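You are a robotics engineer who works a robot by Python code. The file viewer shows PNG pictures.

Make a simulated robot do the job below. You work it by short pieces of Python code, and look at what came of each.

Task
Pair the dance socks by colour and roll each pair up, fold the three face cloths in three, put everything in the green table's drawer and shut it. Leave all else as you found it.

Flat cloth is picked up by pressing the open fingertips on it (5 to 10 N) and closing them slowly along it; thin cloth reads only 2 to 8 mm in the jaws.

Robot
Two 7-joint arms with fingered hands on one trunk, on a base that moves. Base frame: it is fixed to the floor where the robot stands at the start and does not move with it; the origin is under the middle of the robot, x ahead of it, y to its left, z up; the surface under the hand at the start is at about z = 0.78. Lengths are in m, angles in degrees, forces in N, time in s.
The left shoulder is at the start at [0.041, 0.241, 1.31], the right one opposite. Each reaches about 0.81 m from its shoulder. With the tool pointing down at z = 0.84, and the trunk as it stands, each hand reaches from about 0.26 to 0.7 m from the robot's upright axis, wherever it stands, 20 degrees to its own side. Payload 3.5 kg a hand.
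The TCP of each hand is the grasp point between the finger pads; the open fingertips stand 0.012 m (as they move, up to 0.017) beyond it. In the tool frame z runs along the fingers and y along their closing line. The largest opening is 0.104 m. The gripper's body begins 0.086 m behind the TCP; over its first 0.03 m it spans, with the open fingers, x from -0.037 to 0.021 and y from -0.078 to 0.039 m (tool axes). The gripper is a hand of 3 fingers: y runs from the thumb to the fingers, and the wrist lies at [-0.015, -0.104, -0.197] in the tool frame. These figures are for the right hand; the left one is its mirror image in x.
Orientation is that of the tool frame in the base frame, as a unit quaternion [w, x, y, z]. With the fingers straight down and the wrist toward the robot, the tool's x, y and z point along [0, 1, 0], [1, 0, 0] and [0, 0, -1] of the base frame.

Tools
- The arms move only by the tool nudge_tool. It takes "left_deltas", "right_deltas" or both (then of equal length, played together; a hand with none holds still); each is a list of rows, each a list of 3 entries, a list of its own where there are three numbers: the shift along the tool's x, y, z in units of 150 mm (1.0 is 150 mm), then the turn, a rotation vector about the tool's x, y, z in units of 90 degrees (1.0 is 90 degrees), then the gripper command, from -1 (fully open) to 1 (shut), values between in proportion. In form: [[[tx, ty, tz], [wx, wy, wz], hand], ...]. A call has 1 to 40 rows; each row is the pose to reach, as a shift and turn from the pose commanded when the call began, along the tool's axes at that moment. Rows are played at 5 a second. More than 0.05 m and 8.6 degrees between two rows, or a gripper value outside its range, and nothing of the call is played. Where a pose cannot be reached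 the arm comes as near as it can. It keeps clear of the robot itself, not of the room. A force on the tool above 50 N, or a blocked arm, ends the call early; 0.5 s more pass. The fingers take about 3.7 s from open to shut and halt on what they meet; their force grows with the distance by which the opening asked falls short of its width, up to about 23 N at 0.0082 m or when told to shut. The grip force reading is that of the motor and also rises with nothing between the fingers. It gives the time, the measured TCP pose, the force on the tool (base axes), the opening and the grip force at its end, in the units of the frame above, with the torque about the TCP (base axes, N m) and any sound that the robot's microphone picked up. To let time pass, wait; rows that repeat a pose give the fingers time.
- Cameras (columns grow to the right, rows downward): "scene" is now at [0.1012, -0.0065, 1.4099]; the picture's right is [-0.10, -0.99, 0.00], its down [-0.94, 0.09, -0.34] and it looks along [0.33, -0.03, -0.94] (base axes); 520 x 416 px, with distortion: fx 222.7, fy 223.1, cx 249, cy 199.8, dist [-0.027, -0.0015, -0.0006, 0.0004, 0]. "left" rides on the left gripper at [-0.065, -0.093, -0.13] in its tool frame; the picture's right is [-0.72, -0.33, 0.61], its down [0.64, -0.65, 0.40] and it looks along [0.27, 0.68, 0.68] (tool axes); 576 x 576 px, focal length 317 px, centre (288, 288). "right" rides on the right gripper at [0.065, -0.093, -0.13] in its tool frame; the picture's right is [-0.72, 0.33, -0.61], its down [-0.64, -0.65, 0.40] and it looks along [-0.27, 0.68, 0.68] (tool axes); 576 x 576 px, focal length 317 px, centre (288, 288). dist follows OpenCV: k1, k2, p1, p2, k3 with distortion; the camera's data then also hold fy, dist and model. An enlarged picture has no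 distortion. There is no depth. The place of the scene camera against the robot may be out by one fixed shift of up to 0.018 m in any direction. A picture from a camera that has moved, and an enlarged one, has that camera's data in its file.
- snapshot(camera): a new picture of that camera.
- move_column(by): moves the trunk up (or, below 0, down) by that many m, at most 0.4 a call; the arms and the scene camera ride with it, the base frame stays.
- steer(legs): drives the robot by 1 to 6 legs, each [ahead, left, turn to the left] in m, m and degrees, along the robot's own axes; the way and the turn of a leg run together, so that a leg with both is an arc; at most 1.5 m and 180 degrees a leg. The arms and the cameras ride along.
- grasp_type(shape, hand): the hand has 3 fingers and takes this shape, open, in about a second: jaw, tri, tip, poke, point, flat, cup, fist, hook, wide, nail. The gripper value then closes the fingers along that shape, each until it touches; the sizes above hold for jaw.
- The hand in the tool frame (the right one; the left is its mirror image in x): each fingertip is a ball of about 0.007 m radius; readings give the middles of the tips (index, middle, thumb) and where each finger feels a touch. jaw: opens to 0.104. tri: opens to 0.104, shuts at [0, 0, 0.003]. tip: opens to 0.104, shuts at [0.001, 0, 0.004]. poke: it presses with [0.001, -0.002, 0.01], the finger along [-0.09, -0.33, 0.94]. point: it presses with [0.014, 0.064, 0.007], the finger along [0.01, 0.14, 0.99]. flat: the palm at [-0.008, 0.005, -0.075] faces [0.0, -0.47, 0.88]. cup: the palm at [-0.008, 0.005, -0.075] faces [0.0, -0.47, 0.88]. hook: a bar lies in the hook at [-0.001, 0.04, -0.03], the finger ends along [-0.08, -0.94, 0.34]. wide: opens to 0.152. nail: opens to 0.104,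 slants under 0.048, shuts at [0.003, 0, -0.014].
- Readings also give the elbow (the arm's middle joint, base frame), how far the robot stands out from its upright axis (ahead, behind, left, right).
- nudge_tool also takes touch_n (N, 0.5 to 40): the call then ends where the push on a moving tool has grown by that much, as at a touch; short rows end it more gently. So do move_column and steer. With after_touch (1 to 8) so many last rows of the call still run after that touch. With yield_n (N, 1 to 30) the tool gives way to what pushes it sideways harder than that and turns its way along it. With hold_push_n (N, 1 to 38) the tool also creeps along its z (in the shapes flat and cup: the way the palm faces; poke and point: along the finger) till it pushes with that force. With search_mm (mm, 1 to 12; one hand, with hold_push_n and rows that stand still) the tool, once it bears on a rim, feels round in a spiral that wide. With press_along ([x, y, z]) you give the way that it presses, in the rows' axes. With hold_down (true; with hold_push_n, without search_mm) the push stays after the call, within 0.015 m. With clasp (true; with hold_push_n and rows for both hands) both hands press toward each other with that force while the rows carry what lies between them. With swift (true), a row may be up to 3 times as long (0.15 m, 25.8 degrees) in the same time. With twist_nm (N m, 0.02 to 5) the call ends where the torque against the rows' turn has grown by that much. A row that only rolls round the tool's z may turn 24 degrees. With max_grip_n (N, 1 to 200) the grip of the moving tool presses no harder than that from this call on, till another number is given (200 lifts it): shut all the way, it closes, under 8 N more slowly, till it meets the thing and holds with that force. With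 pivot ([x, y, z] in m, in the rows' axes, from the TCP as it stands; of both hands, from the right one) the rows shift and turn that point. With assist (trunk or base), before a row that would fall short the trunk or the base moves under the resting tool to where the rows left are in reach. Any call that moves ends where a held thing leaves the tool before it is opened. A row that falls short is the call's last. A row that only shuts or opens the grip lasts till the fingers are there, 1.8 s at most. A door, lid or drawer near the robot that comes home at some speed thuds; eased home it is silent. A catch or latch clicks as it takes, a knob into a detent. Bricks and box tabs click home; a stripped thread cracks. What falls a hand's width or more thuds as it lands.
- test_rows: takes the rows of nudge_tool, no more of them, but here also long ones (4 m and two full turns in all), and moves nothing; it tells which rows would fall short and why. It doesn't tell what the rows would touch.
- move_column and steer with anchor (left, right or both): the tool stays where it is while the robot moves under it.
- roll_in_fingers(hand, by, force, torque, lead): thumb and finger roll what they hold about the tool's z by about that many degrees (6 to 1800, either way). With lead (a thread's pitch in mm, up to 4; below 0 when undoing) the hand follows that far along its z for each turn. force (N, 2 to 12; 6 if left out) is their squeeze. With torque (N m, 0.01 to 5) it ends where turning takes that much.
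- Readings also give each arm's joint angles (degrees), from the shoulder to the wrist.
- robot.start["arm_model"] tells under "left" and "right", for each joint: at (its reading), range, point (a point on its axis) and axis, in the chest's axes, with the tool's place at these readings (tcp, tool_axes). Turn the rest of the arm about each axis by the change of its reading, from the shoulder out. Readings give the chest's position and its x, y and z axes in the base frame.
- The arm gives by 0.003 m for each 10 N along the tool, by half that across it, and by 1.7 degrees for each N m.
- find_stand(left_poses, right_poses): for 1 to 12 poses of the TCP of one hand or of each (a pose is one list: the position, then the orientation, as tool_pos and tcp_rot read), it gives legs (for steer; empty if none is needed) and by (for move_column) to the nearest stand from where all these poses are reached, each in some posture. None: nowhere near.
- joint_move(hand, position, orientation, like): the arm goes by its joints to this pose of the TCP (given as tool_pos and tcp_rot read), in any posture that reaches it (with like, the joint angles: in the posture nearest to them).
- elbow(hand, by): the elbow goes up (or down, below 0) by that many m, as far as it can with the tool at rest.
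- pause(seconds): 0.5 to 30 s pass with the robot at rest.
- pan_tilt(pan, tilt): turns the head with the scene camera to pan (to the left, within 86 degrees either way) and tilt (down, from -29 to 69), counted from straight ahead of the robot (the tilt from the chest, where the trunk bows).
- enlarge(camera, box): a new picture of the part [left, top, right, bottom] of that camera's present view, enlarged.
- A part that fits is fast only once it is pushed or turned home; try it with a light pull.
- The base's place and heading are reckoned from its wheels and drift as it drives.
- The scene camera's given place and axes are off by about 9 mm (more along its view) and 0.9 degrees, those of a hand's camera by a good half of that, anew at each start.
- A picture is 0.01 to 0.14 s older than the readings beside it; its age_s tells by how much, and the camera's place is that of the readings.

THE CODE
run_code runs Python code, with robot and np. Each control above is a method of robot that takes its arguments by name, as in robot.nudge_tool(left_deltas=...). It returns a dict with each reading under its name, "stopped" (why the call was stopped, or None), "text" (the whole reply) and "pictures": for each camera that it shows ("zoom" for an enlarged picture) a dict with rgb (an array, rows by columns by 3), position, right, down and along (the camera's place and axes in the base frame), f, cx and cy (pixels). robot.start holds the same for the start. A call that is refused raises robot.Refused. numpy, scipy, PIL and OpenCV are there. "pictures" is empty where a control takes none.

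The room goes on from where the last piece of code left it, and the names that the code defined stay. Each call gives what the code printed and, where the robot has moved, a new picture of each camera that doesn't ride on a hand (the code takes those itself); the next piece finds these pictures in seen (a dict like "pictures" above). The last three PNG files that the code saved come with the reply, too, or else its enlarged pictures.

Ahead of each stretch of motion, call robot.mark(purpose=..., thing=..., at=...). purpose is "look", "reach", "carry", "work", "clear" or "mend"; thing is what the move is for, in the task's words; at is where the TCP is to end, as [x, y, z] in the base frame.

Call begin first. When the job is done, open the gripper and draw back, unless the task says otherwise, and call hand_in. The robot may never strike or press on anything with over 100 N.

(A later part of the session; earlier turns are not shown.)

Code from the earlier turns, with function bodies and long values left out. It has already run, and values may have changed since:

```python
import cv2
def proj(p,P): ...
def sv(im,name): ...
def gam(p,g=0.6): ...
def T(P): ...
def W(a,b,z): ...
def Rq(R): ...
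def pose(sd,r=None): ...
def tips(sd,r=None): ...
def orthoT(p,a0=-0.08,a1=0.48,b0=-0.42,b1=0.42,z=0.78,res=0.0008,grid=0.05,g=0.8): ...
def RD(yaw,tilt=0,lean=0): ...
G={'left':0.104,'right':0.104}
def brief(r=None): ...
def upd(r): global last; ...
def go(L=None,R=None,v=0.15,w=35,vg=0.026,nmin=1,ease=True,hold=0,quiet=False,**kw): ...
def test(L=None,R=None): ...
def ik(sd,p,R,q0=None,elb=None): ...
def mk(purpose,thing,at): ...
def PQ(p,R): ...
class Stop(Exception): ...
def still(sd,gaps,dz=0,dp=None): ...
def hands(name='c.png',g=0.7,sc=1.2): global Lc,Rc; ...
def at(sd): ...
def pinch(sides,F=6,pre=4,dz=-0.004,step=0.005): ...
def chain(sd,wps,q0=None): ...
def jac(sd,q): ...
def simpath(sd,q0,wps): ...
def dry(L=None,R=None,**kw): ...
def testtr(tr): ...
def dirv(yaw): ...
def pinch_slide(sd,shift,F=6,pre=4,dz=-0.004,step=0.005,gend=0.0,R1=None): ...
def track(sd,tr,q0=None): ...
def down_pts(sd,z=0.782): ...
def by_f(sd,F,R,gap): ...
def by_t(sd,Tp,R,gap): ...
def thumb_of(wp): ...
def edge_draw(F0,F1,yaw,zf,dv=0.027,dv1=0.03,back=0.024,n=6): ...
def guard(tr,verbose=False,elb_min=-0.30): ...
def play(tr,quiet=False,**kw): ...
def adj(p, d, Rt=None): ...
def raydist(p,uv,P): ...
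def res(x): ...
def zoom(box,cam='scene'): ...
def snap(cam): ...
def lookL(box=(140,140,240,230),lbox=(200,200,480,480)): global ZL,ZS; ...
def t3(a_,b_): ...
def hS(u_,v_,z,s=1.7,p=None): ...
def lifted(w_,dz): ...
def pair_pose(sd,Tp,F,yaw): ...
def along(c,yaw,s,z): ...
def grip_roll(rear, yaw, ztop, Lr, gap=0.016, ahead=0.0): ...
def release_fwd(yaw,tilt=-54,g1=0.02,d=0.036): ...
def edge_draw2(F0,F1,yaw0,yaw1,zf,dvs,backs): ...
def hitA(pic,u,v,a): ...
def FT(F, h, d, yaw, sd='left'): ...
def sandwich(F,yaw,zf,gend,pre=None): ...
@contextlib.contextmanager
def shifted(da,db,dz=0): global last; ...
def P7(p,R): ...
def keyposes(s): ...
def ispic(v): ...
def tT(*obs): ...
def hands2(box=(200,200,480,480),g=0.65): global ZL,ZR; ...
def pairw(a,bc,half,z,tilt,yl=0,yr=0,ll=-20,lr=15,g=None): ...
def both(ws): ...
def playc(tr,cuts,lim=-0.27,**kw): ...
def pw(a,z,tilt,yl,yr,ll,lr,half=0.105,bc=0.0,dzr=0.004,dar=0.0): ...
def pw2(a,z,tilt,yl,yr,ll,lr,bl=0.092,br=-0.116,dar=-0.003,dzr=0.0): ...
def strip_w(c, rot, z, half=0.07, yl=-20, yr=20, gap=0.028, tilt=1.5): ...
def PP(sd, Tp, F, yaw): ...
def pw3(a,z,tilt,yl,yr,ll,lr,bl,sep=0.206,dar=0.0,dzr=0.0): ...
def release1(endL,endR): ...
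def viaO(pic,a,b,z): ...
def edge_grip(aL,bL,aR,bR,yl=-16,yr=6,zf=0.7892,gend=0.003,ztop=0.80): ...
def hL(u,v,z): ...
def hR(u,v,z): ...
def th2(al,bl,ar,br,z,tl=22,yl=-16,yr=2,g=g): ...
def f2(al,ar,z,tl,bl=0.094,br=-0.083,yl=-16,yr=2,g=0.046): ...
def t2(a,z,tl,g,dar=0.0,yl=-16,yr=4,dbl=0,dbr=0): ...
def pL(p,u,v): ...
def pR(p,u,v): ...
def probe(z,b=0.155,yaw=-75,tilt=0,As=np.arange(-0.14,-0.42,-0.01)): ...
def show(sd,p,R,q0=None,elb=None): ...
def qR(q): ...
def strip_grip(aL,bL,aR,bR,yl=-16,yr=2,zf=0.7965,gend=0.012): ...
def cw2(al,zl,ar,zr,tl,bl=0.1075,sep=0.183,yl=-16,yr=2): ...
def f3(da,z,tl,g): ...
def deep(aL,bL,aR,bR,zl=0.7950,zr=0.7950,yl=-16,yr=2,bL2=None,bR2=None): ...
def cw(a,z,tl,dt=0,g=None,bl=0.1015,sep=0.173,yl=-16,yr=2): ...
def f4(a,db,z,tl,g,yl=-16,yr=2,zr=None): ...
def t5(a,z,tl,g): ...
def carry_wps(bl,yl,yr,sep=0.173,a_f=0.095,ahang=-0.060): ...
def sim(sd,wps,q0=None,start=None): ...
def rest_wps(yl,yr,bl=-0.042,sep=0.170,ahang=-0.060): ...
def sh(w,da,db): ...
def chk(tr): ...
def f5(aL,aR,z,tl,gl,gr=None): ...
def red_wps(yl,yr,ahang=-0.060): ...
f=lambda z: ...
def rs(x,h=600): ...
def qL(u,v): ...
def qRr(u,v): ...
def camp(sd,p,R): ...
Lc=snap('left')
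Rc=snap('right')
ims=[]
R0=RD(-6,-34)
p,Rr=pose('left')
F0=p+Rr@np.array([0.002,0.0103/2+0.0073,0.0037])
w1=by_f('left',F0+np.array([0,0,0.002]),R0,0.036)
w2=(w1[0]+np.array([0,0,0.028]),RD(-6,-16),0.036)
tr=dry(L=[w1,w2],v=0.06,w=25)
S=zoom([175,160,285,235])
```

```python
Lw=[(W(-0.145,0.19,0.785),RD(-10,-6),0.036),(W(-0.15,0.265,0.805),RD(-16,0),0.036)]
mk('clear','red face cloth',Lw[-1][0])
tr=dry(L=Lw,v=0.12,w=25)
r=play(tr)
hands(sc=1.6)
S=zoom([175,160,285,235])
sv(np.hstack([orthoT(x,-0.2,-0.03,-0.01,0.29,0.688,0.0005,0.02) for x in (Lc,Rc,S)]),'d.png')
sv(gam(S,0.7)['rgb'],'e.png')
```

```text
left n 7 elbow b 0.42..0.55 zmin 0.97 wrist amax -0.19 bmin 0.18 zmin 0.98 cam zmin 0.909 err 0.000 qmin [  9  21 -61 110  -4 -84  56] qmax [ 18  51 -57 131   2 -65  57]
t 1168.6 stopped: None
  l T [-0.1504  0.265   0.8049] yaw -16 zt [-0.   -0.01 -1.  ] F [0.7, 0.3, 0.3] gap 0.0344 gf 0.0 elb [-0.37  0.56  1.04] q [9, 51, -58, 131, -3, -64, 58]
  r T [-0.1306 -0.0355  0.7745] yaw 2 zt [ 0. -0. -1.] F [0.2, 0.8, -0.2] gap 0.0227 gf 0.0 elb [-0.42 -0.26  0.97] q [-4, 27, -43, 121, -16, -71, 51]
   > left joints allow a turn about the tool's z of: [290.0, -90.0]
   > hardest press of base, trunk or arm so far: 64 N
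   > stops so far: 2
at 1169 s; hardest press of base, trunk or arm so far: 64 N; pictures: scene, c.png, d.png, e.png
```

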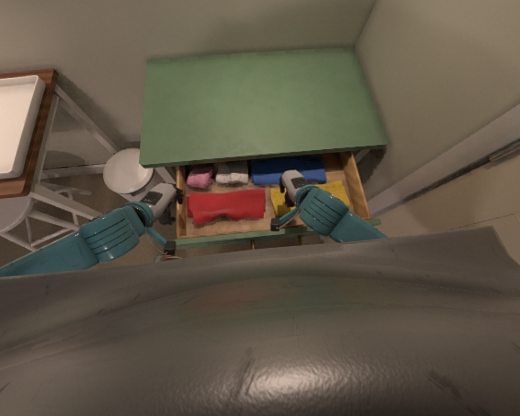

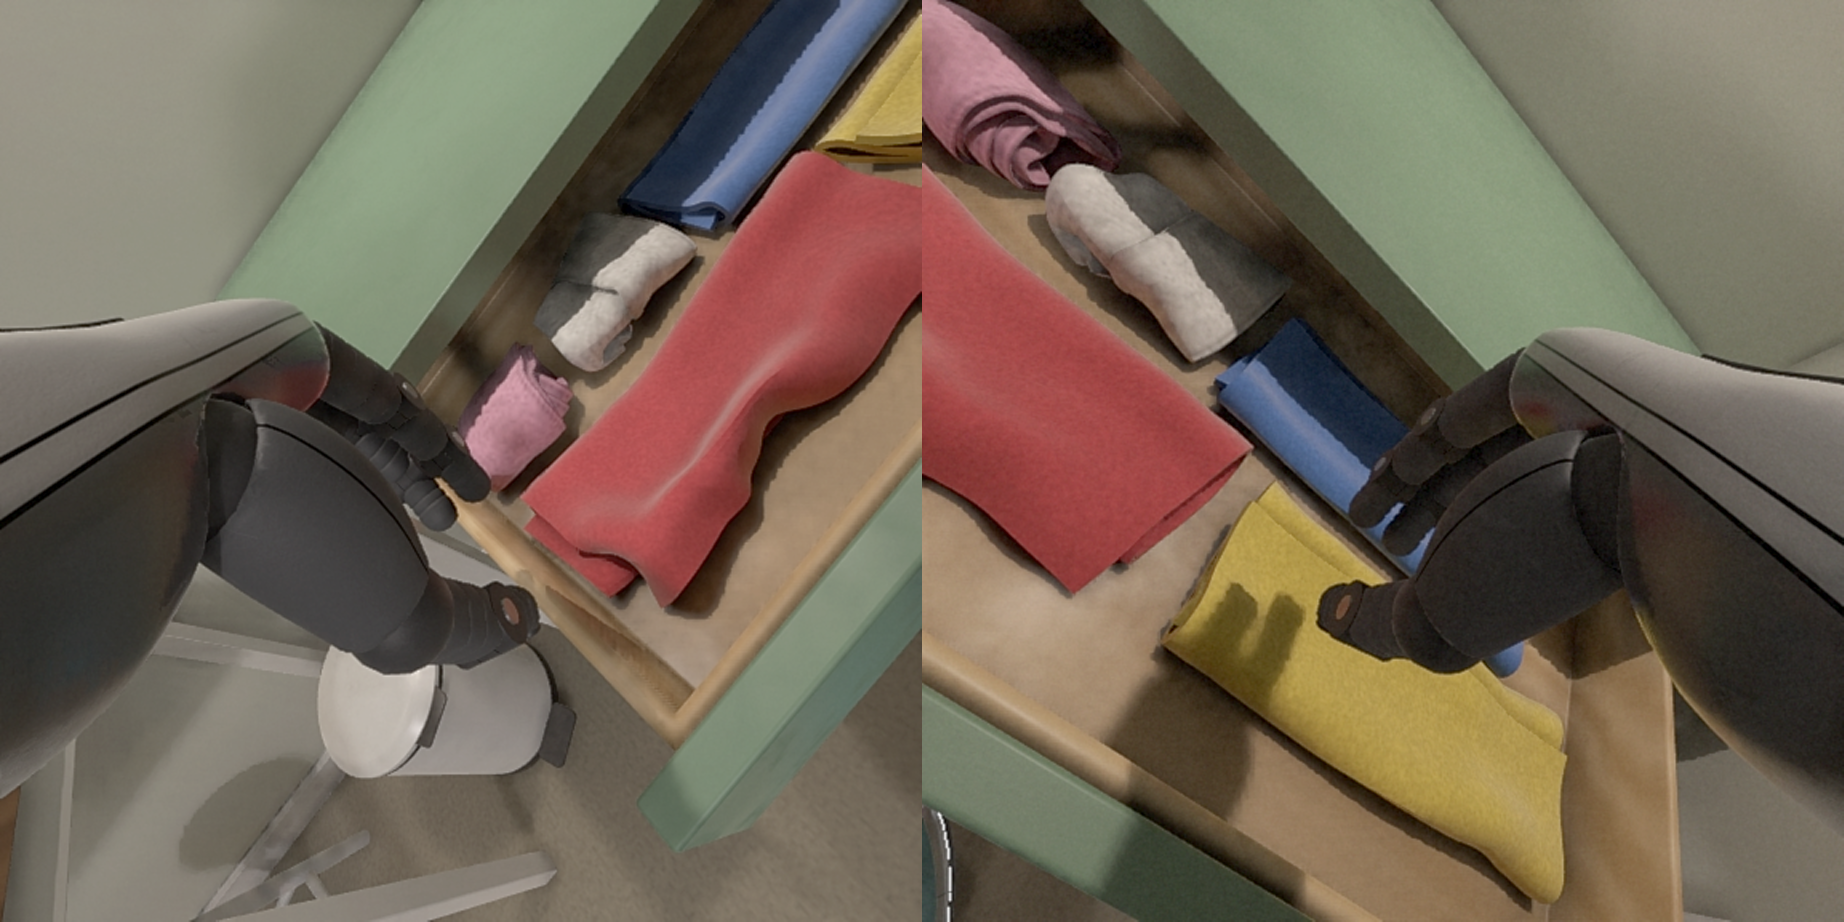

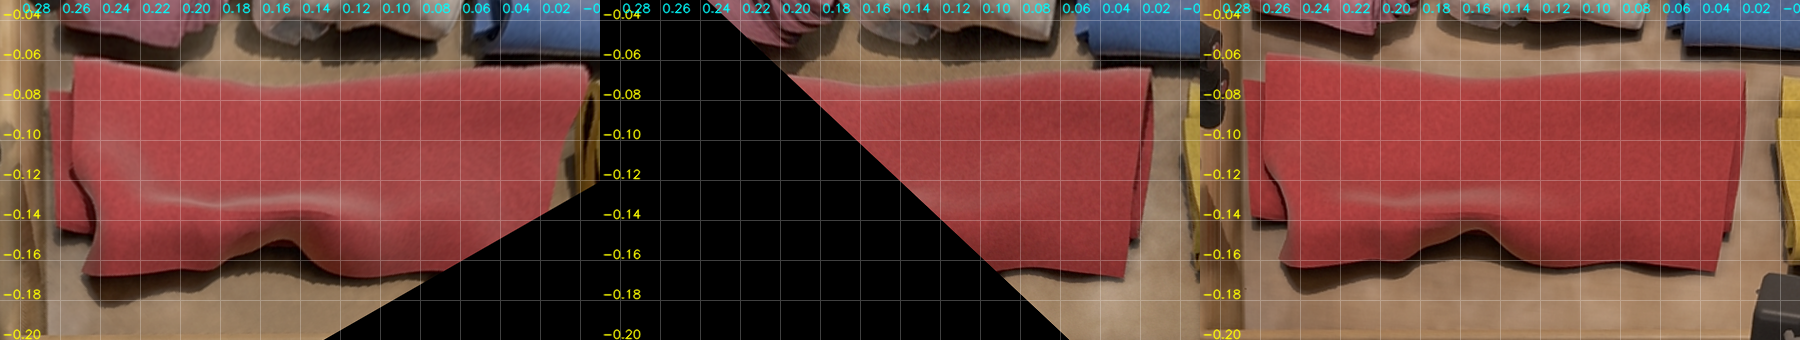

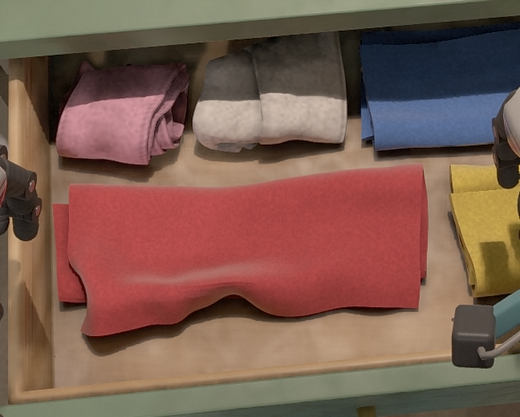

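```python
z1=zoom([400,180,576,356],'left');z2=zoom([310,260,490,420],'left');z3=zoom([183,195,245,232])
sv(np.hstack([rs(z1),rs(z2),rs(z3)]),'c.png')
print(T(Lc['position']),T(S['position']))
```

```text
[-0.25943606  0.23499108  0.93326005] [-0.33434698  0.09200938  1.34884018]
at 1169 s; hardest press of base, trunk or arm so far: 64 N; pictures: c.png
```

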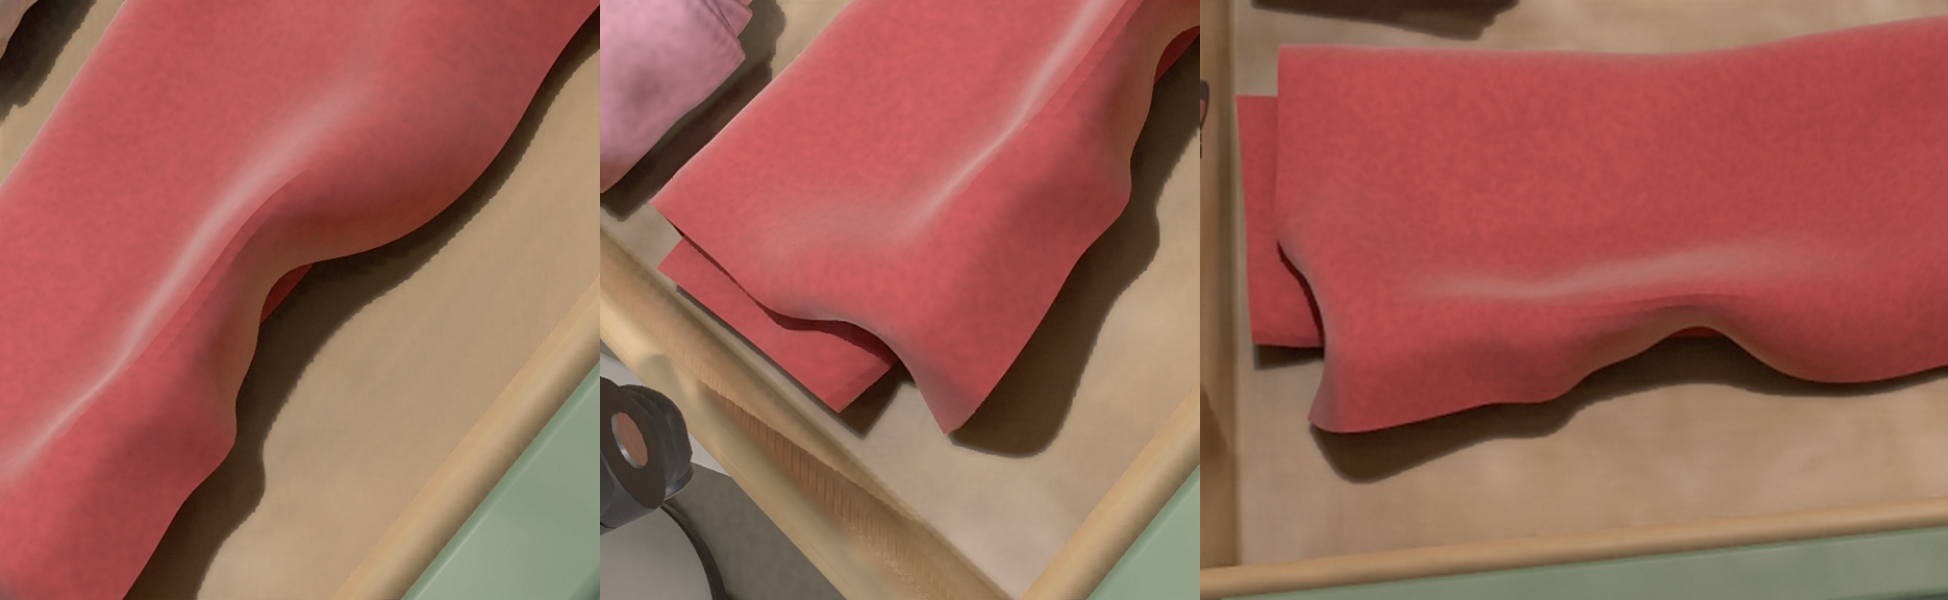

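```python
import linecache
fn=PP.__code__.co_filename;print(fn)
ks=[k for k in linecache.cache if k.startswith(fn[:5])]
print(len(ks),ks[:3],ks[-3:])
```

```text
code244
111 ['code2', 'code20', 'code21'] ['code297', 'code298', 'code299']
at 1169 s; hardest press of base, trunk or arm so far: 64 N; pictures: none, as the robot has not moved
```

```python
from scipy.ndimage import gaussian_filter as gf_
def zbox(cam,pic,a0,a1,b0,b1,z=0.695,pad=6):
    P=np.array([W(a,b,zz) for a in(a0,a1) for b in(b0,b1) for zz in (0.68,0.715)])
    uv=proj(pic,P);H,Wd=pic['rgb'].shape[:2]
    return [max(0,uv[:,0].min()-pad),max(0,uv[:,1].min()-pad),min(Wd,uv[:,0].max()+pad),min(H,uv[:,1].max()+pad)]
def hmap(pa,pb,a0,a1,b0,b1,zs,res=0.0005,sg=9):
    sc=[]
    for z in zs:
        ims=[]
        for p_ in (pa,pb):
            im=orthoT(p_,a0,a1,b0,b1,z,res,0,1.0).astype(np.float32).sum(2)+1
            l=np.log(im);h=gf_(l,1.0)-gf_(l,4.0);h=np.clip(h,-0.02,0.02);ims.append(h)
        n=gf_(ims[0]*ims[1],sg)/np.sqrt(gf_(ims[0]**2,sg)*gf_(ims[1]**2,sg)+1e-12);sc.append(n)
    sc=np.array(sc);return zs[sc.argmax(0)],sc.max(0)
Lc=snap('left');Rc=snap('right');Sc=snap('scene')
zs=np.arange(0.672,0.724,0.001)
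rows=[]
for (b0,b1) in ((0.14,0.27),(0.01,0.14)):
    ZL=zoom(zbox('left',Lc,-0.175,-0.05,b0,b1),'left');ZS=zoom(zbox('scene',Sc,-0.175,-0.05,b0,b1,pad=2))
    prs=[(ZL,ZS)]
    if b1<0.2: prs.append((ZL,zoom(zbox('right',Rc,-0.175,-0.05,b0,b1),'right')))
    for pa,pb in prs:
        Hh,C=hmap(pa,pb,-0.175,-0.05,b0,b1,zs)
        im=cv2.applyColorMap(np.uint8((Hh-0.672)/0.052*255),cv2.COLORMAP_JET)[:,:,::-1].copy();im[C<0.3]=0
        rows.append(cv2.resize(im,None,fx=2,fy=2));print(np.median(C))
sv(np.hstack([x[:500,:520] for x in rows]),'c.png')
```

```text
0.31507578
0.24131078
0.4801309
at 1169 s; hardest press of base, trunk or arm so far: 64 N; pictures: c.png
```

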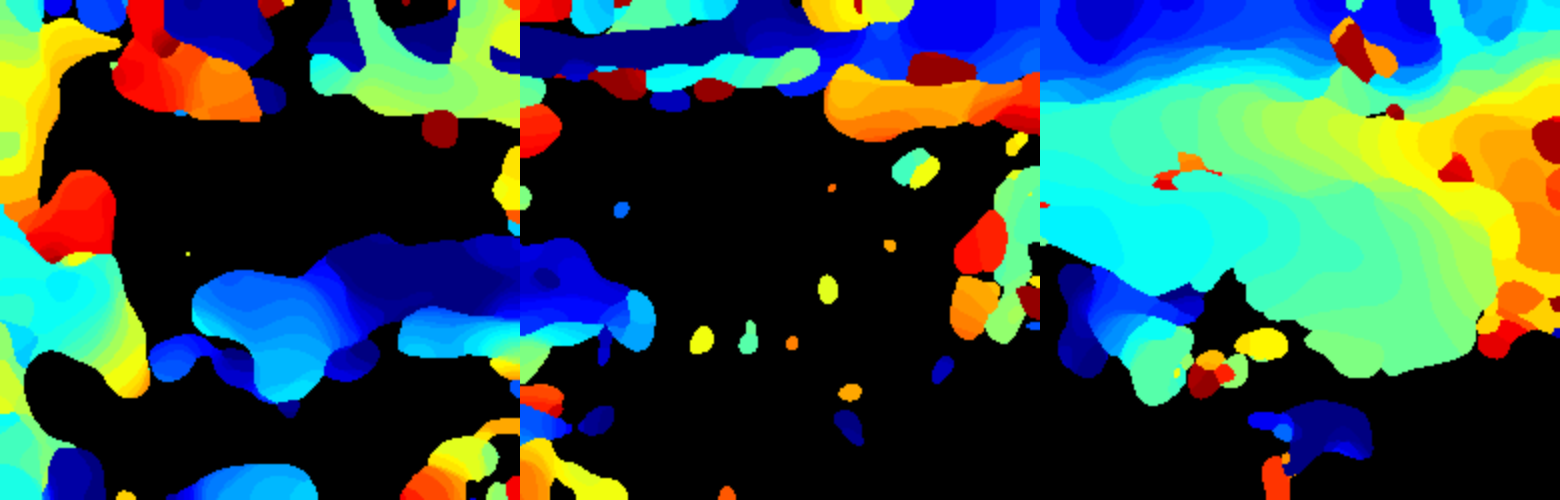

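```python
As=np.arange(-0.05,-0.175,-0.0005);Bs=np.arange(0.14,0.01,-0.0005)
print('      ',np.round(Bs[10::20],3))
for i in range(10,len(As),20):
    print('%.3f'%As[i],' '.join(('%.3f'%Hh[i,j] if C[i,j]>0.3 else '  -  ') for j in range(10,len(Bs),20)))
z1=zoom([70,230,250,400],'right');z2=zoom([440,70,576,220],'left')
sv(np.hstack([rs(z1,750),rs(z2,750)]),'c.png')
```

```text
[0.135 0.125 0.115 0.105 0.095 0.085 0.075 0.065 0.055 0.045 0.035 0.025
 0.015]
-0.055 0.678 0.676 0.679 0.680 0.681 0.682 0.682 0.679 0.679 0.676 0.693 0.686 0.691
-0.065 0.682 0.678 0.685 0.686 0.688 0.689 0.688 0.723 0.710 0.680 0.695 0.696 0.699
-0.075 0.688 0.690 0.695 0.696 0.697 0.699 0.696 0.698 0.696 0.697 0.700 0.704 0.706
-0.085 0.694 0.694 0.695 0.696 0.697 0.699 0.701 0.702 0.704 0.706 0.708 0.709 0.722
-0.095 0.693 0.693 0.694 0.694 0.694 0.696 0.698 0.697 0.700 0.704 0.720 0.709 0.710
-0.105 0.691 0.691 0.692 0.692 0.693 0.693 0.695 0.696 0.696 0.698 0.701 0.705 0.711
-0.115   -   0.691 0.692 0.692 0.693 0.694 0.695 0.695 0.696 0.697 0.700 0.706 0.711
-0.125   -   0.681 0.682 0.675   -   0.695 0.696 0.696 0.696 0.697 0.699 0.712 0.712
-0.135 0.673 0.685 0.693 0.696   -   0.705   -   0.698 0.697 0.697 0.698 0.719   -  
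-0.145   -     -   0.696 0.694 0.716   -     -     -     -     -     -     -     -  
-0.155   -     -     -     -     -   0.678 0.672 0.672   -     -     -     -     -  
-0.165   -     -     -     -     -     -   0.672   -     -     -     -     -     -
at 1169 s; hardest press of base, trunk or arm so far: 64 N; pictures: c.png
```

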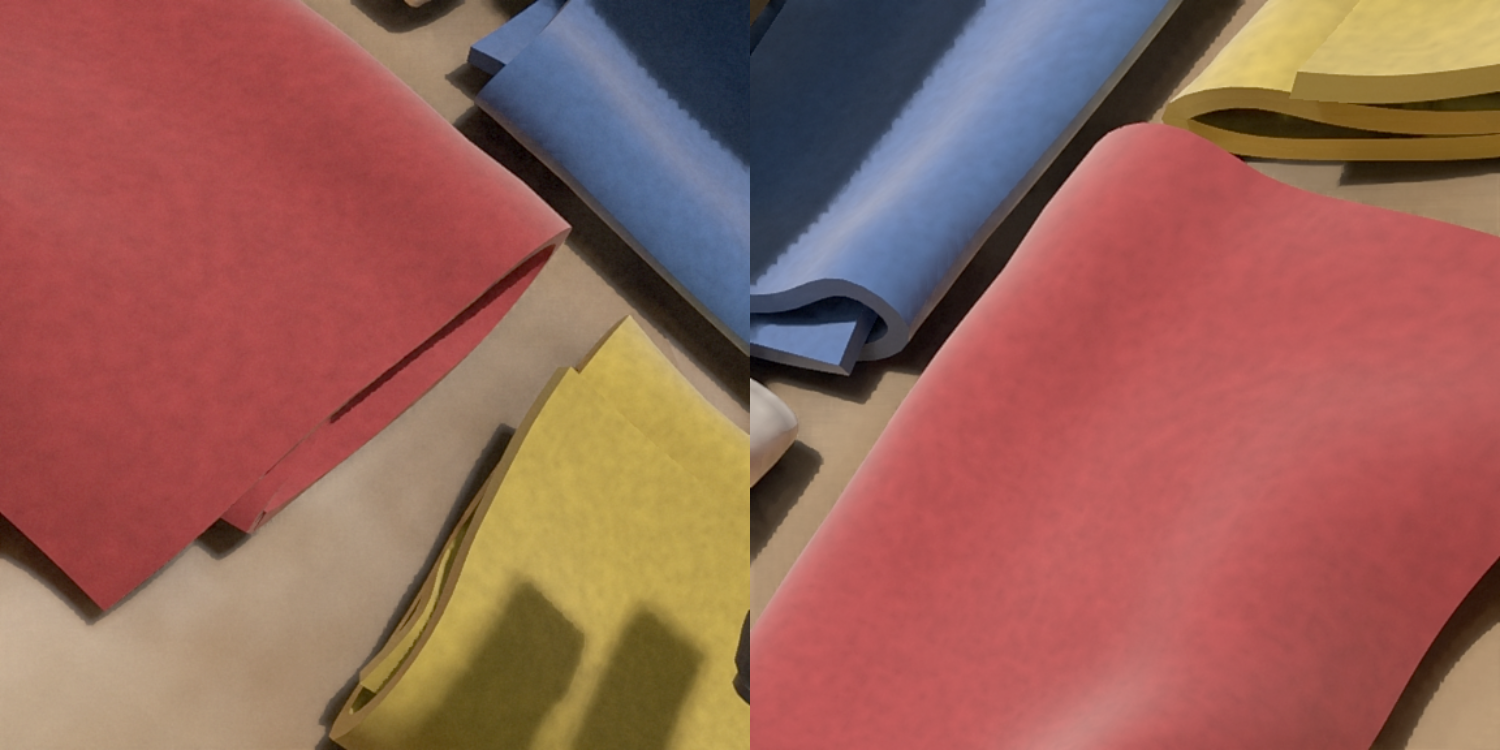

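```python
ZL0=zoom(zbox('left',Lc,-0.175,-0.05,0.14,0.27),'left')
Lw=[(W(-0.142,0.232,0.785),RD(-12,2),0.036),(W(-0.134,0.215,0.742),RD(-8,4),0.034)]
Rw=[(W(-0.105,0.015,0.768),RD(8,0),0.03),(W(-0.086,0.045,0.738),RD(12,0),0.034)]
tr=dry(Lw,Rw,v=0.09,w=22);chk(tr)
print([round(float(np.linalg.norm(camp('left',*l[:2])-camp('right',*r_[:2]))),3) for l,r_ in zip(tr['left'],tr['right'])])
mk('mend','red face cloth top flap',W(-0.134,0.215,0.703))
r=playc(tr,[],lim=-0.28)
hands(sc=1.6)
ZL=zoom(zbox('left',Lc,-0.175,-0.05,0.14,0.27),'left');ZR=zoom(zbox('right',Rc,-0.175,-0.05,0.14,0.27),'right')
As=np.arange(-0.05,-0.175,-0.0005);Bs=np.arange(0.27,0.14,-0.0005)
for pa,pb in ((ZL0,ZL),(ZL0,ZR)):
    Hh,C=hmap(pa,pb,-0.175,-0.05,0.14,0.27,zs,sg=7)
    print('      ',np.round(Bs[10::20],3).tolist())
    for i in range(10,len(As),20):
        print('%.3f'%As[i],' '.join(('%.3f'%Hh[i,j] if C[i,j]>0.35 else '  -  ') for j in range(10,len(Bs),20)))
```

```text
left n 7 elbow b 0.49..0.55 zmin 0.99 wrist amax -0.25 bmin 0.25 zmin 0.93 cam zmin 0.865 err 0.000 qmin [  6  34 -60 114 -20 -67  58] qmax [  9  50 -58 131  -4 -63  66]
right n 7 elbow b -0.26..-0.20 zmin 0.95 wrist amax -0.19 bmin -0.05 zmin 0.94 cam zmin 0.868 err 0.000 qmin [ -2  16 -50 102 -16 -71  45] qmax [  8  26 -44 120 -13 -64  50]
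[0.194, 0.169, 0.146, 0.127, 0.11, 0.098, 0.093]
elbow -0.203 [8, 15, -49, 102, -13, -64, 44]
t 1171.1 stopped: None
  l T [-0.1326  0.2153  0.7427] yaw -8 zt [ 0.07 -0.   -1.  ] F [0.2, 0.4, 0.7] gap 0.0344 gf 0.0 elb [-0.39  0.48  0.99] q [6, 34, -59, 114, -20, -63, 64]
  r T [-0.0858  0.0452  0.738 ] yaw 12 zt [ 0.  0. -1.] F [0.3, 0.7, -0.4] gap 0.0332 gf 0.1 elb [-0.37 -0.2   0.95] q [8, 15, -49, 102, -13, -64, 44]
   > left joints allow a turn about the tool's z of: [80.0, -70.0]
   > right joints allow a turn about the tool's z of: [30.0, -230.0]
   > hardest press of base, trunk or arm so far: 64 N
   > stops so far: 2
       [0.265, 0.255, 0.245, 0.235, 0.225, 0.215, 0.205, 0.195, 0.185, 0.175, 0.165, 0.155, 0.145]
-0.055 0.678 0.684 0.675 0.684 0.684 0.688 0.682 0.677 0.679 0.684 0.680 0.679 0.678
-0.065 0.704 0.687   -   0.686   -   0.697 0.688   -   0.684 0.682 0.682 0.684 0.685
-0.075 0.704   -     -     -     -     -   0.693 0.691 0.690 0.689 0.689 0.689 0.690
-0.085   -     -   0.697 0.696 0.694 0.693 0.694 0.692 0.692 0.693 0.692 0.692 0.693
-0.095   -   0.716 0.698 0.697 0.694 0.692 0.692 0.692 0.691 0.692 0.692 0.692 0.691
-0.105   -   0.696   -     -     -   0.691 0.691 0.691 0.690 0.690 0.691 0.691 0.690
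-0.115   -     -   0.672 0.700   -     -   0.691 0.691 0.690 0.690 0.690 0.690 0.690
-0.125 0.721   -     -     -     -   0.695   -   0.692 0.691 0.692 0.692 0.692 0.693
-0.135 0.679 0.684   -   0.673   -   0.704 0.696 0.702 0.701 0.700 0.701 0.701 0.701
-0.145 0.676 0.678 0.699 0.692   -   0.707 0.705 0.708 0.707 0.707 0.710 0.711 0.712
-0.155 0.678 0.686 0.694 0.700 0.704 0.706 0.700 0.703 0.707 0.705 0.686 0.685 0.684
-0.165 0.679 0.692 0.693 0.701 0.700 0.692 0.695 0.695 0.691 0.677 0.678 0.681 0.678
       [0.265, 0.255, 0.245, 0.235, 0.225, 0.215, 0.205, 0.195, 0.185, 0.175, 0.165, 0.155, 0.145]
-0.055 0.698 0.680 0.701 0.678 0.678   -     -   0.677 0.680 0.677 0.675 0.678 0.678
-0.065   -     -     -   0.689 0.685 0.684 0.686 0.682 0.686 0.688   -   0.682 0.678
-0.075   -   0.675   -     -   0.694 0.694 0.693 0.693 0.693 0.693 0.690 0.687 0.689
-0.085   -   0.714 0.717   -   0.694 0.693 0.693 0.693 0.693 0.694 0.694 0.694 0.695
-0.095   -     -     -     -     -   0.692 0.692 0.692 0.691 0.693 0.693 0.693 0.694
-0.105   -     -     -     -     -     -     -     -   0.691 0.692 0.692   -   0.692
-0.115   -     -     -     -     -     -     -     -     -   0.674 0.675 0.672 0.672
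-0.125   -     -     -     -     -     -   0.685 0.695 0.674 0.678 0.684 0.679 0.681
-0.135   -     -     -     -     -     -     -     -   0.681 0.688 0.696 0.698 0.693
-0.145   -     -     -     -     -     -     -     -     -   0.721   -   0.711 0.713
-0.155   -     -     -     -     -     -     -     -     -     -     -   0.713 0.695
-0.165   -     -     -     -     -     -     -     -     -     -     -     -   0.678
at 1171 s; hardest press of base, trunk or arm so far: 64 N; pictures: scene, c.png
```

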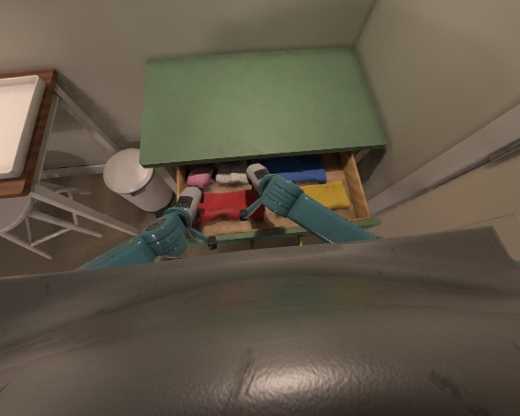

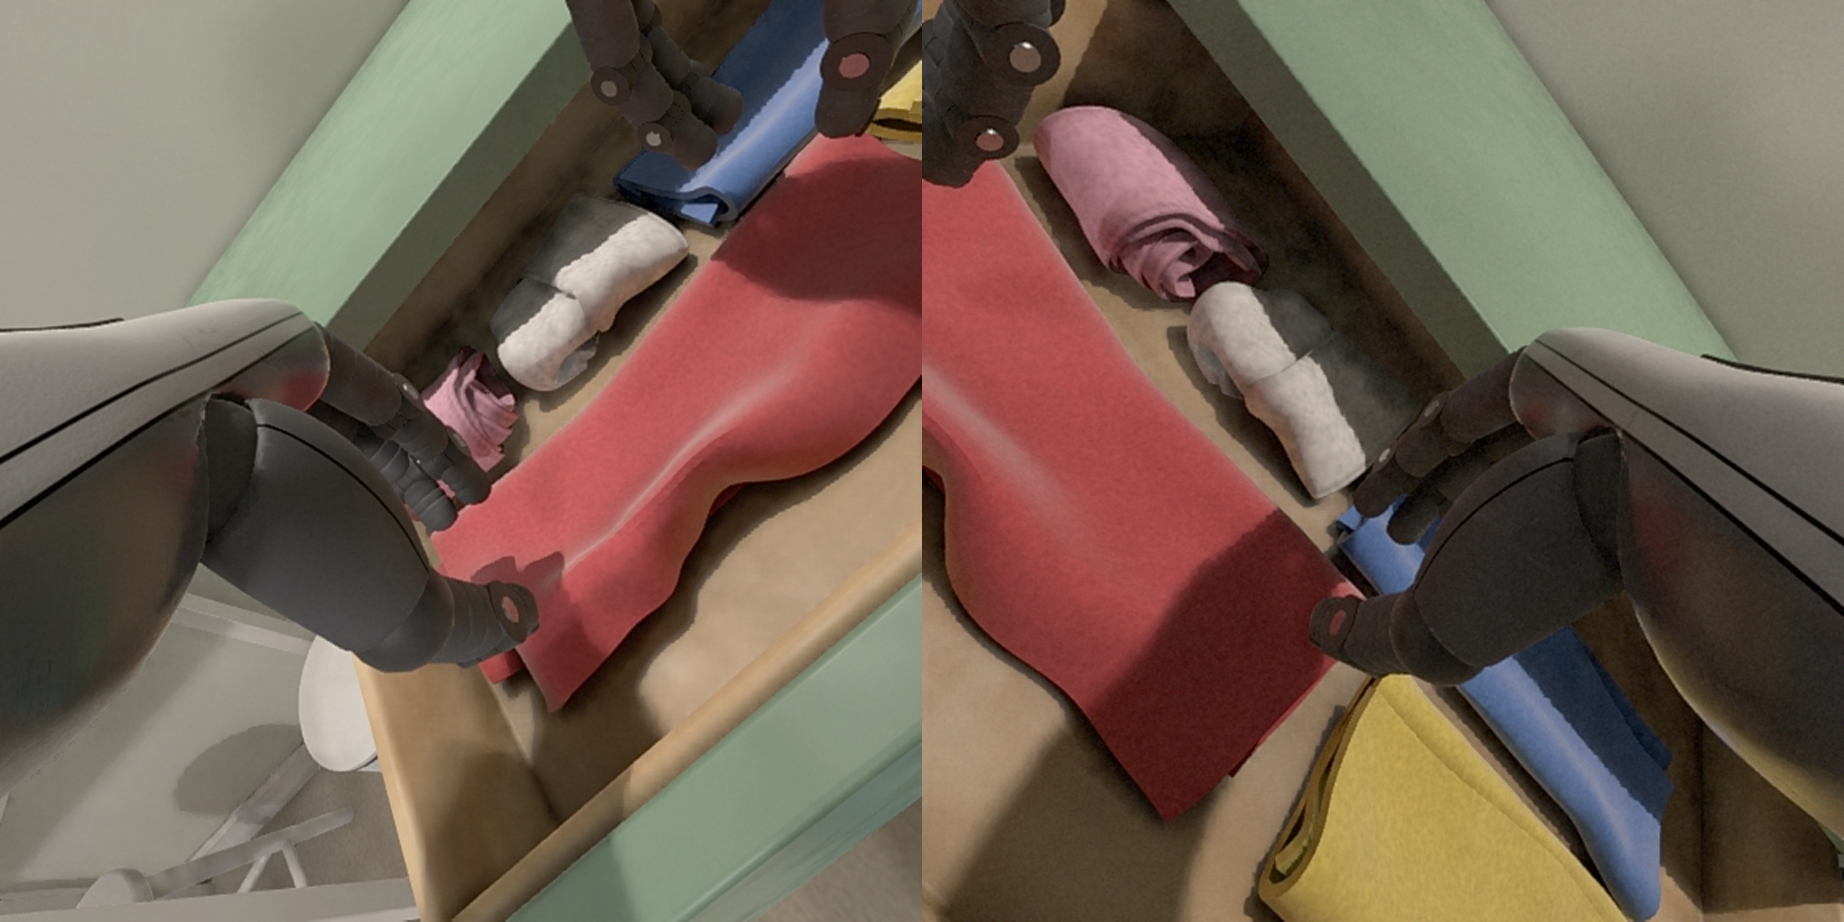

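```python
Lw=[PP('left',(-0.173,0.7025),(-0.122,0.207,0.6998),-6)]
Rw=[PP('right',(-0.108,0.7005),(-0.060,0.053,0.6985),12)]
for w_ in Lw+Rw: print(T(w_[0]).round(4),round(w_[2],3))
tr=dry(Lw,Rw,v=0.04,w=15);chk(tr)
mk('mend','red face cloth top flap',Lw[0][0])
r=play(tr,touch_n=5)
print([T(t).round(4) for s in('left','right') for t in tips(s)])
hands(sc=1.6)
```

```text
[-0.1472  0.2076  0.7048] 0.036
[-0.084   0.0504  0.7032] 0.034
left n 7 elbow b 0.46..0.48 zmin 0.98 wrist amax -0.24 bmin 0.23 zmin 0.91 cam zmin 0.840 err 0.000 qmin [  6  30 -60 107 -20 -64  64] qmax [  7  34 -59 114 -15 -63  64]
right n 7 elbow b -0.20..-0.19 zmin 0.95 wrist amax -0.18 bmin 0.01 zmin 0.90 cam zmin 0.837 err 0.000 qmin [  8  13 -50  93 -13 -63  44] qmax [  9  15 -49 101 -13 -59  45]
t 1173.3 stopped: None
  l T [-0.1469  0.2073  0.7042] yaw -6 zt [-0.05  0.   -1.  ] F [0.6, -0.4, 0.6] gap 0.0353 gf 0.1 elb [-0.38  0.46  0.98] q [7, 30, -60, 107, -14, -64, 64]
  r T [-0.0838  0.0503  0.7035] yaw 12 zt [-0.04 -0.01 -1.  ] F [-0.2, 1.2, 0.3] gap 0.0332 gf 0.0 elb [-0.36 -0.19  0.95] q [9, 12, -49, 93, -12, -60, 44]
   > left joints allow a turn about the tool's z of: [70.0, -60.0]
   > right joints allow a turn about the tool's z of: [30.0, -150.0]
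   > hardest press of base, trunk or arm so far: 64 N
   > stops so far: 2
[array([-0.1234,  0.1987,  0.6988]), array([-0.122 ,  0.2157,  0.6986]), array([-0.1728,  0.21  ,  0.7023]), array([-0.062 ,  0.0614,  0.6984]), array([-0.0584,  0.0449,  0.6979]), array([-0.1085,  0.0454,  0.7022])]
at 1173 s; hardest press of base, trunk or arm so far: 64 N; pictures: scene, c.png
```

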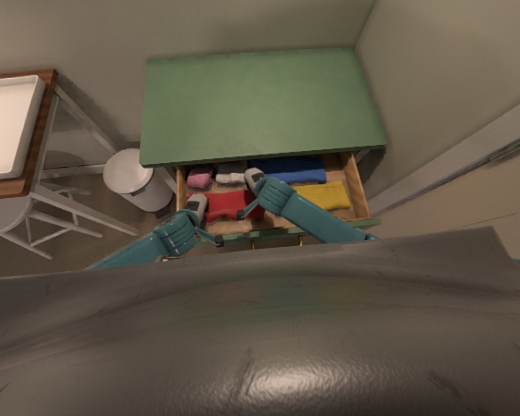

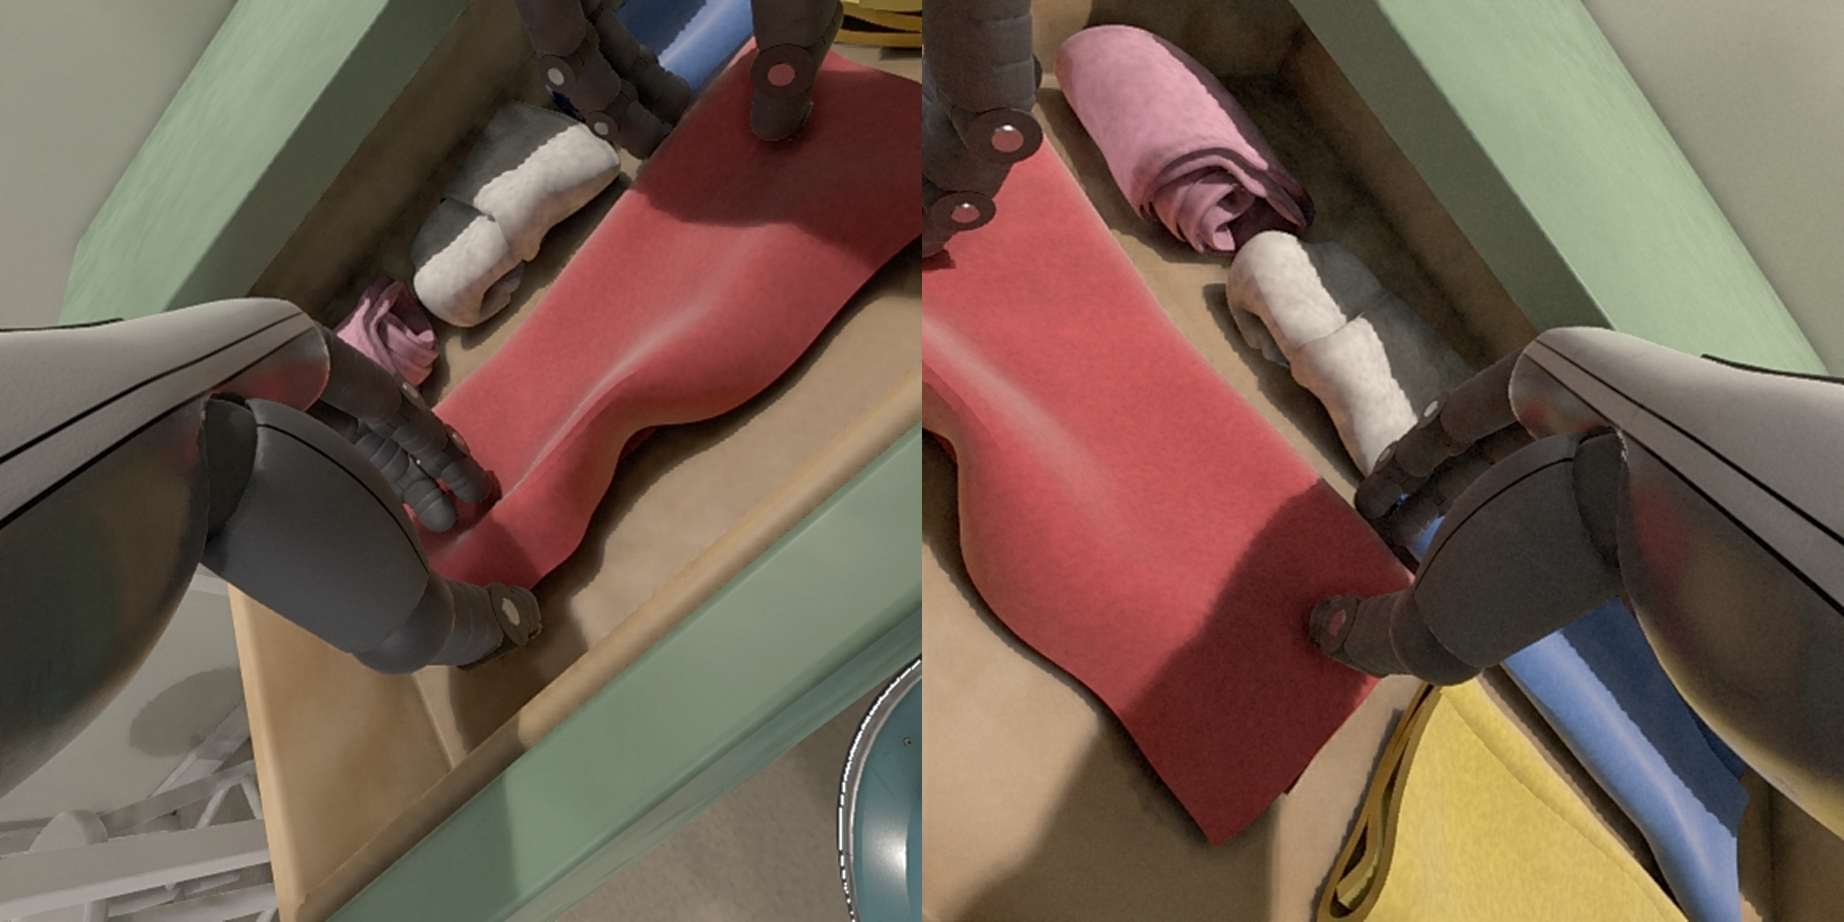

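```python
Lw=[(W(-0.146,0.2075,0.7028),RD(-6,-3),0.0)]
Rw=[(W(-0.081,0.051,0.7025),RD(12,0),0.0)]
tr=dry(Lw,Rw,v=0.03,w=15,vg=0.02)
for sd in tr: tr[sd]=tr[sd]+[tr[sd][-1]]*2
r=play(tr,max_grip_n=8)
hands(sc=1.6)
S=zoom([175,160,285,235]);sv(orthoT(S,-0.2,-0.03,-0.01,0.29,0.69,0.0004,0.02),'d.png')
```

```text
left n 11 elbow b 0.46..0.46 zmin 0.98 wrist amax -0.24 bmin 0.23 zmin 0.91 cam zmin 0.837 err 0.000 qmin [  7  30 -60 106 -15 -64  64] qmax [  7  30 -60 107 -14 -63  64]
right n 11 elbow b -0.19..-0.19 zmin 0.95 wrist amax -0.17 bmin 0.01 zmin 0.90 cam zmin 0.833 err 0.000 qmin [  8  13 -49  93 -15 -59  44] qmax [  9  13 -49  93 -12 -57  46]
t 1176.4 stopped: None
  l T [-0.147   0.2072  0.7034] yaw -6 zt [-0.05  0.   -1.  ] F [0.4, -0.5, 0.6] gap 0.0 gf 7.5 elb [-0.38  0.46  0.98] q [7, 30, -60, 107, -14, -64, 64]
  r T [-0.0814  0.0515  0.7028] yaw 12 zt [ 0.  0. -1.] F [0.1, 0.9, 0.2] gap 0.0069 gf 7.8 elb [-0.36 -0.19  0.95] q [8, 12, -49, 93, -16, -57, 46]
   > left_mean force: [0.33, -0.36, 0.62]
   > right_mean force: [0.0, 0.91, 0.26]
   > left joints allow a turn about the tool's z of: [70.0, -60.0]
   > right joints allow a turn about the tool's z of: [30.0, -160.0]
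   > hardest press of base, trunk or arm so far: 64 N
   > stops so far: 2
at 1176 s; hardest press of base, trunk or arm so far: 64 N; pictures: scene, c.png, d.png
```

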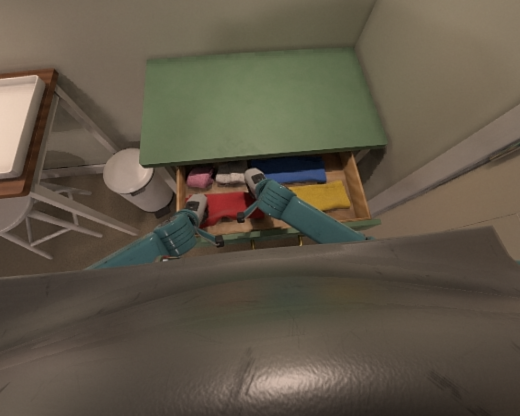

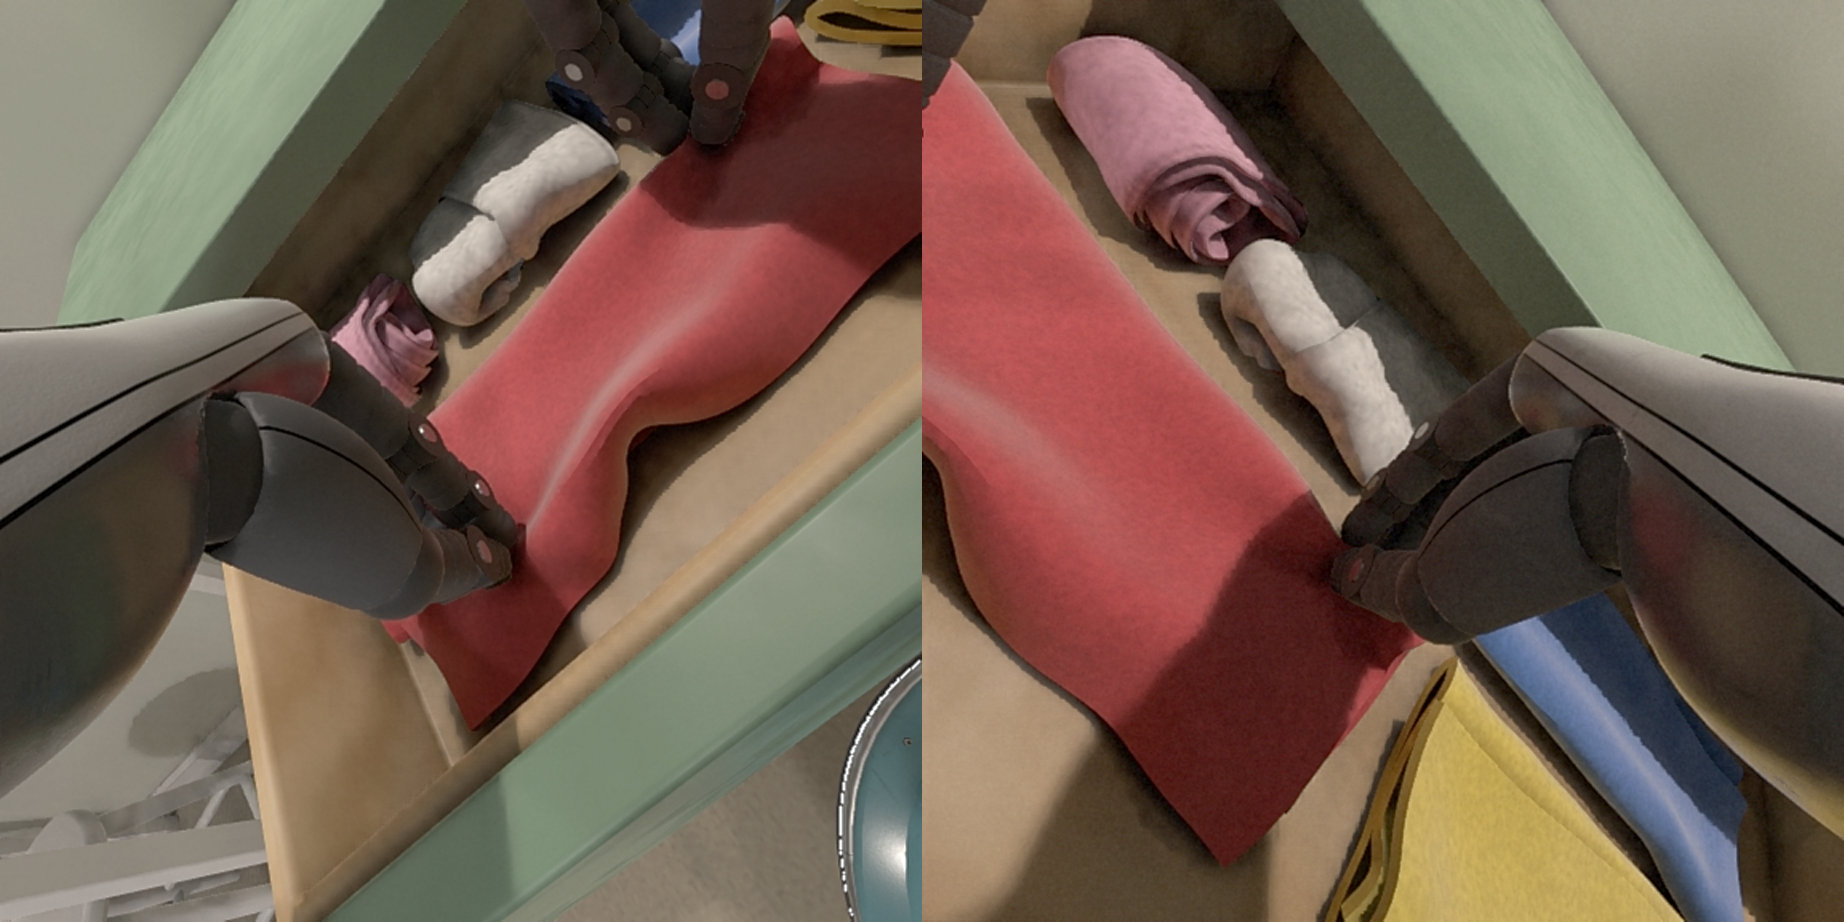

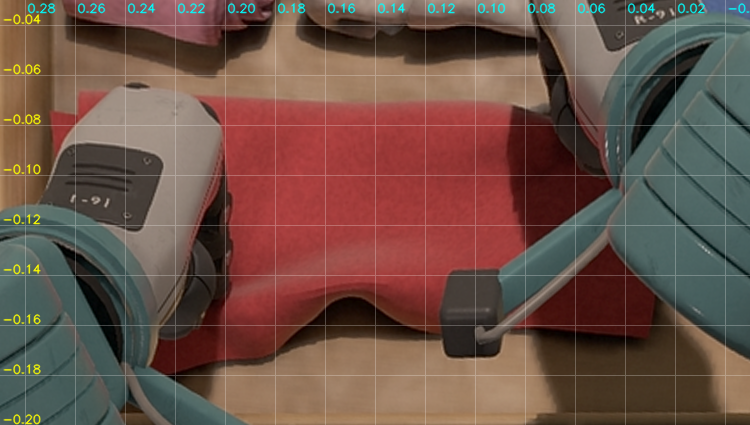

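```python
Lw=[(W(-0.129,0.220,0.7028),RD(-8,-1),0.0)]
Rw=[(W(-0.069,0.049,0.7035),RD(12,0),0.0)]
tr=dry(Lw,Rw,v=0.02,w=15,vg=0.02)
mk('mend','red face cloth top flap',Lw[0][0])
r=play(tr)
hands(sc=1.6)
S=zoom([175,160,285,235]);sv(orthoT(S,-0.2,-0.03,-0.01,0.29,0.69,0.0004,0.02),'d.png')
```

```text
left n 7 elbow b 0.47..0.48 zmin 0.98 wrist amax -0.23 bmin 0.23 zmin 0.90 cam zmin 0.834 err 0.000 qmin [  7  30 -60 105 -14 -63  64] qmax [  9  32 -60 107 -14 -59  64]
right n 7 elbow b -0.19..-0.19 zmin 0.95 wrist amax -0.17 bmin 0.01 zmin 0.90 cam zmin 0.833 err 0.000 qmin [  8  12 -49  91 -15 -57  45] qmax [ 10  12 -49  93 -14 -57  46]
t 1178.1 stopped: None
  l T [-0.1287  0.2206  0.7026] yaw -8 zt [-0.02  0.   -1.  ] F [0.8, -0.2, 0.3] gap 0.0 gf 7.9 elb [-0.37  0.48  0.98] q [8, 32, -60, 105, -14, -59, 63]
  r T [-0.069   0.0491  0.7025] yaw 12 zt [ 0.  0. -1.] F [-0.1, 1.2, -0.7] gap 0.0067 gf 8.2 elb [-0.35 -0.19  0.95] q [10, 13, -50, 91, -14, -57, 46]
   > left joints allow a turn about the tool's z of: [70.0, -70.0]
   > right joints allow a turn about the tool's z of: [30.0, -150.0]
   > hardest press of base, trunk or arm so far: 64 N
   > stops so far: 2
at 1179 s; hardest press of base, trunk or arm so far: 64 N; pictures: scene, c.png, d.png
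```

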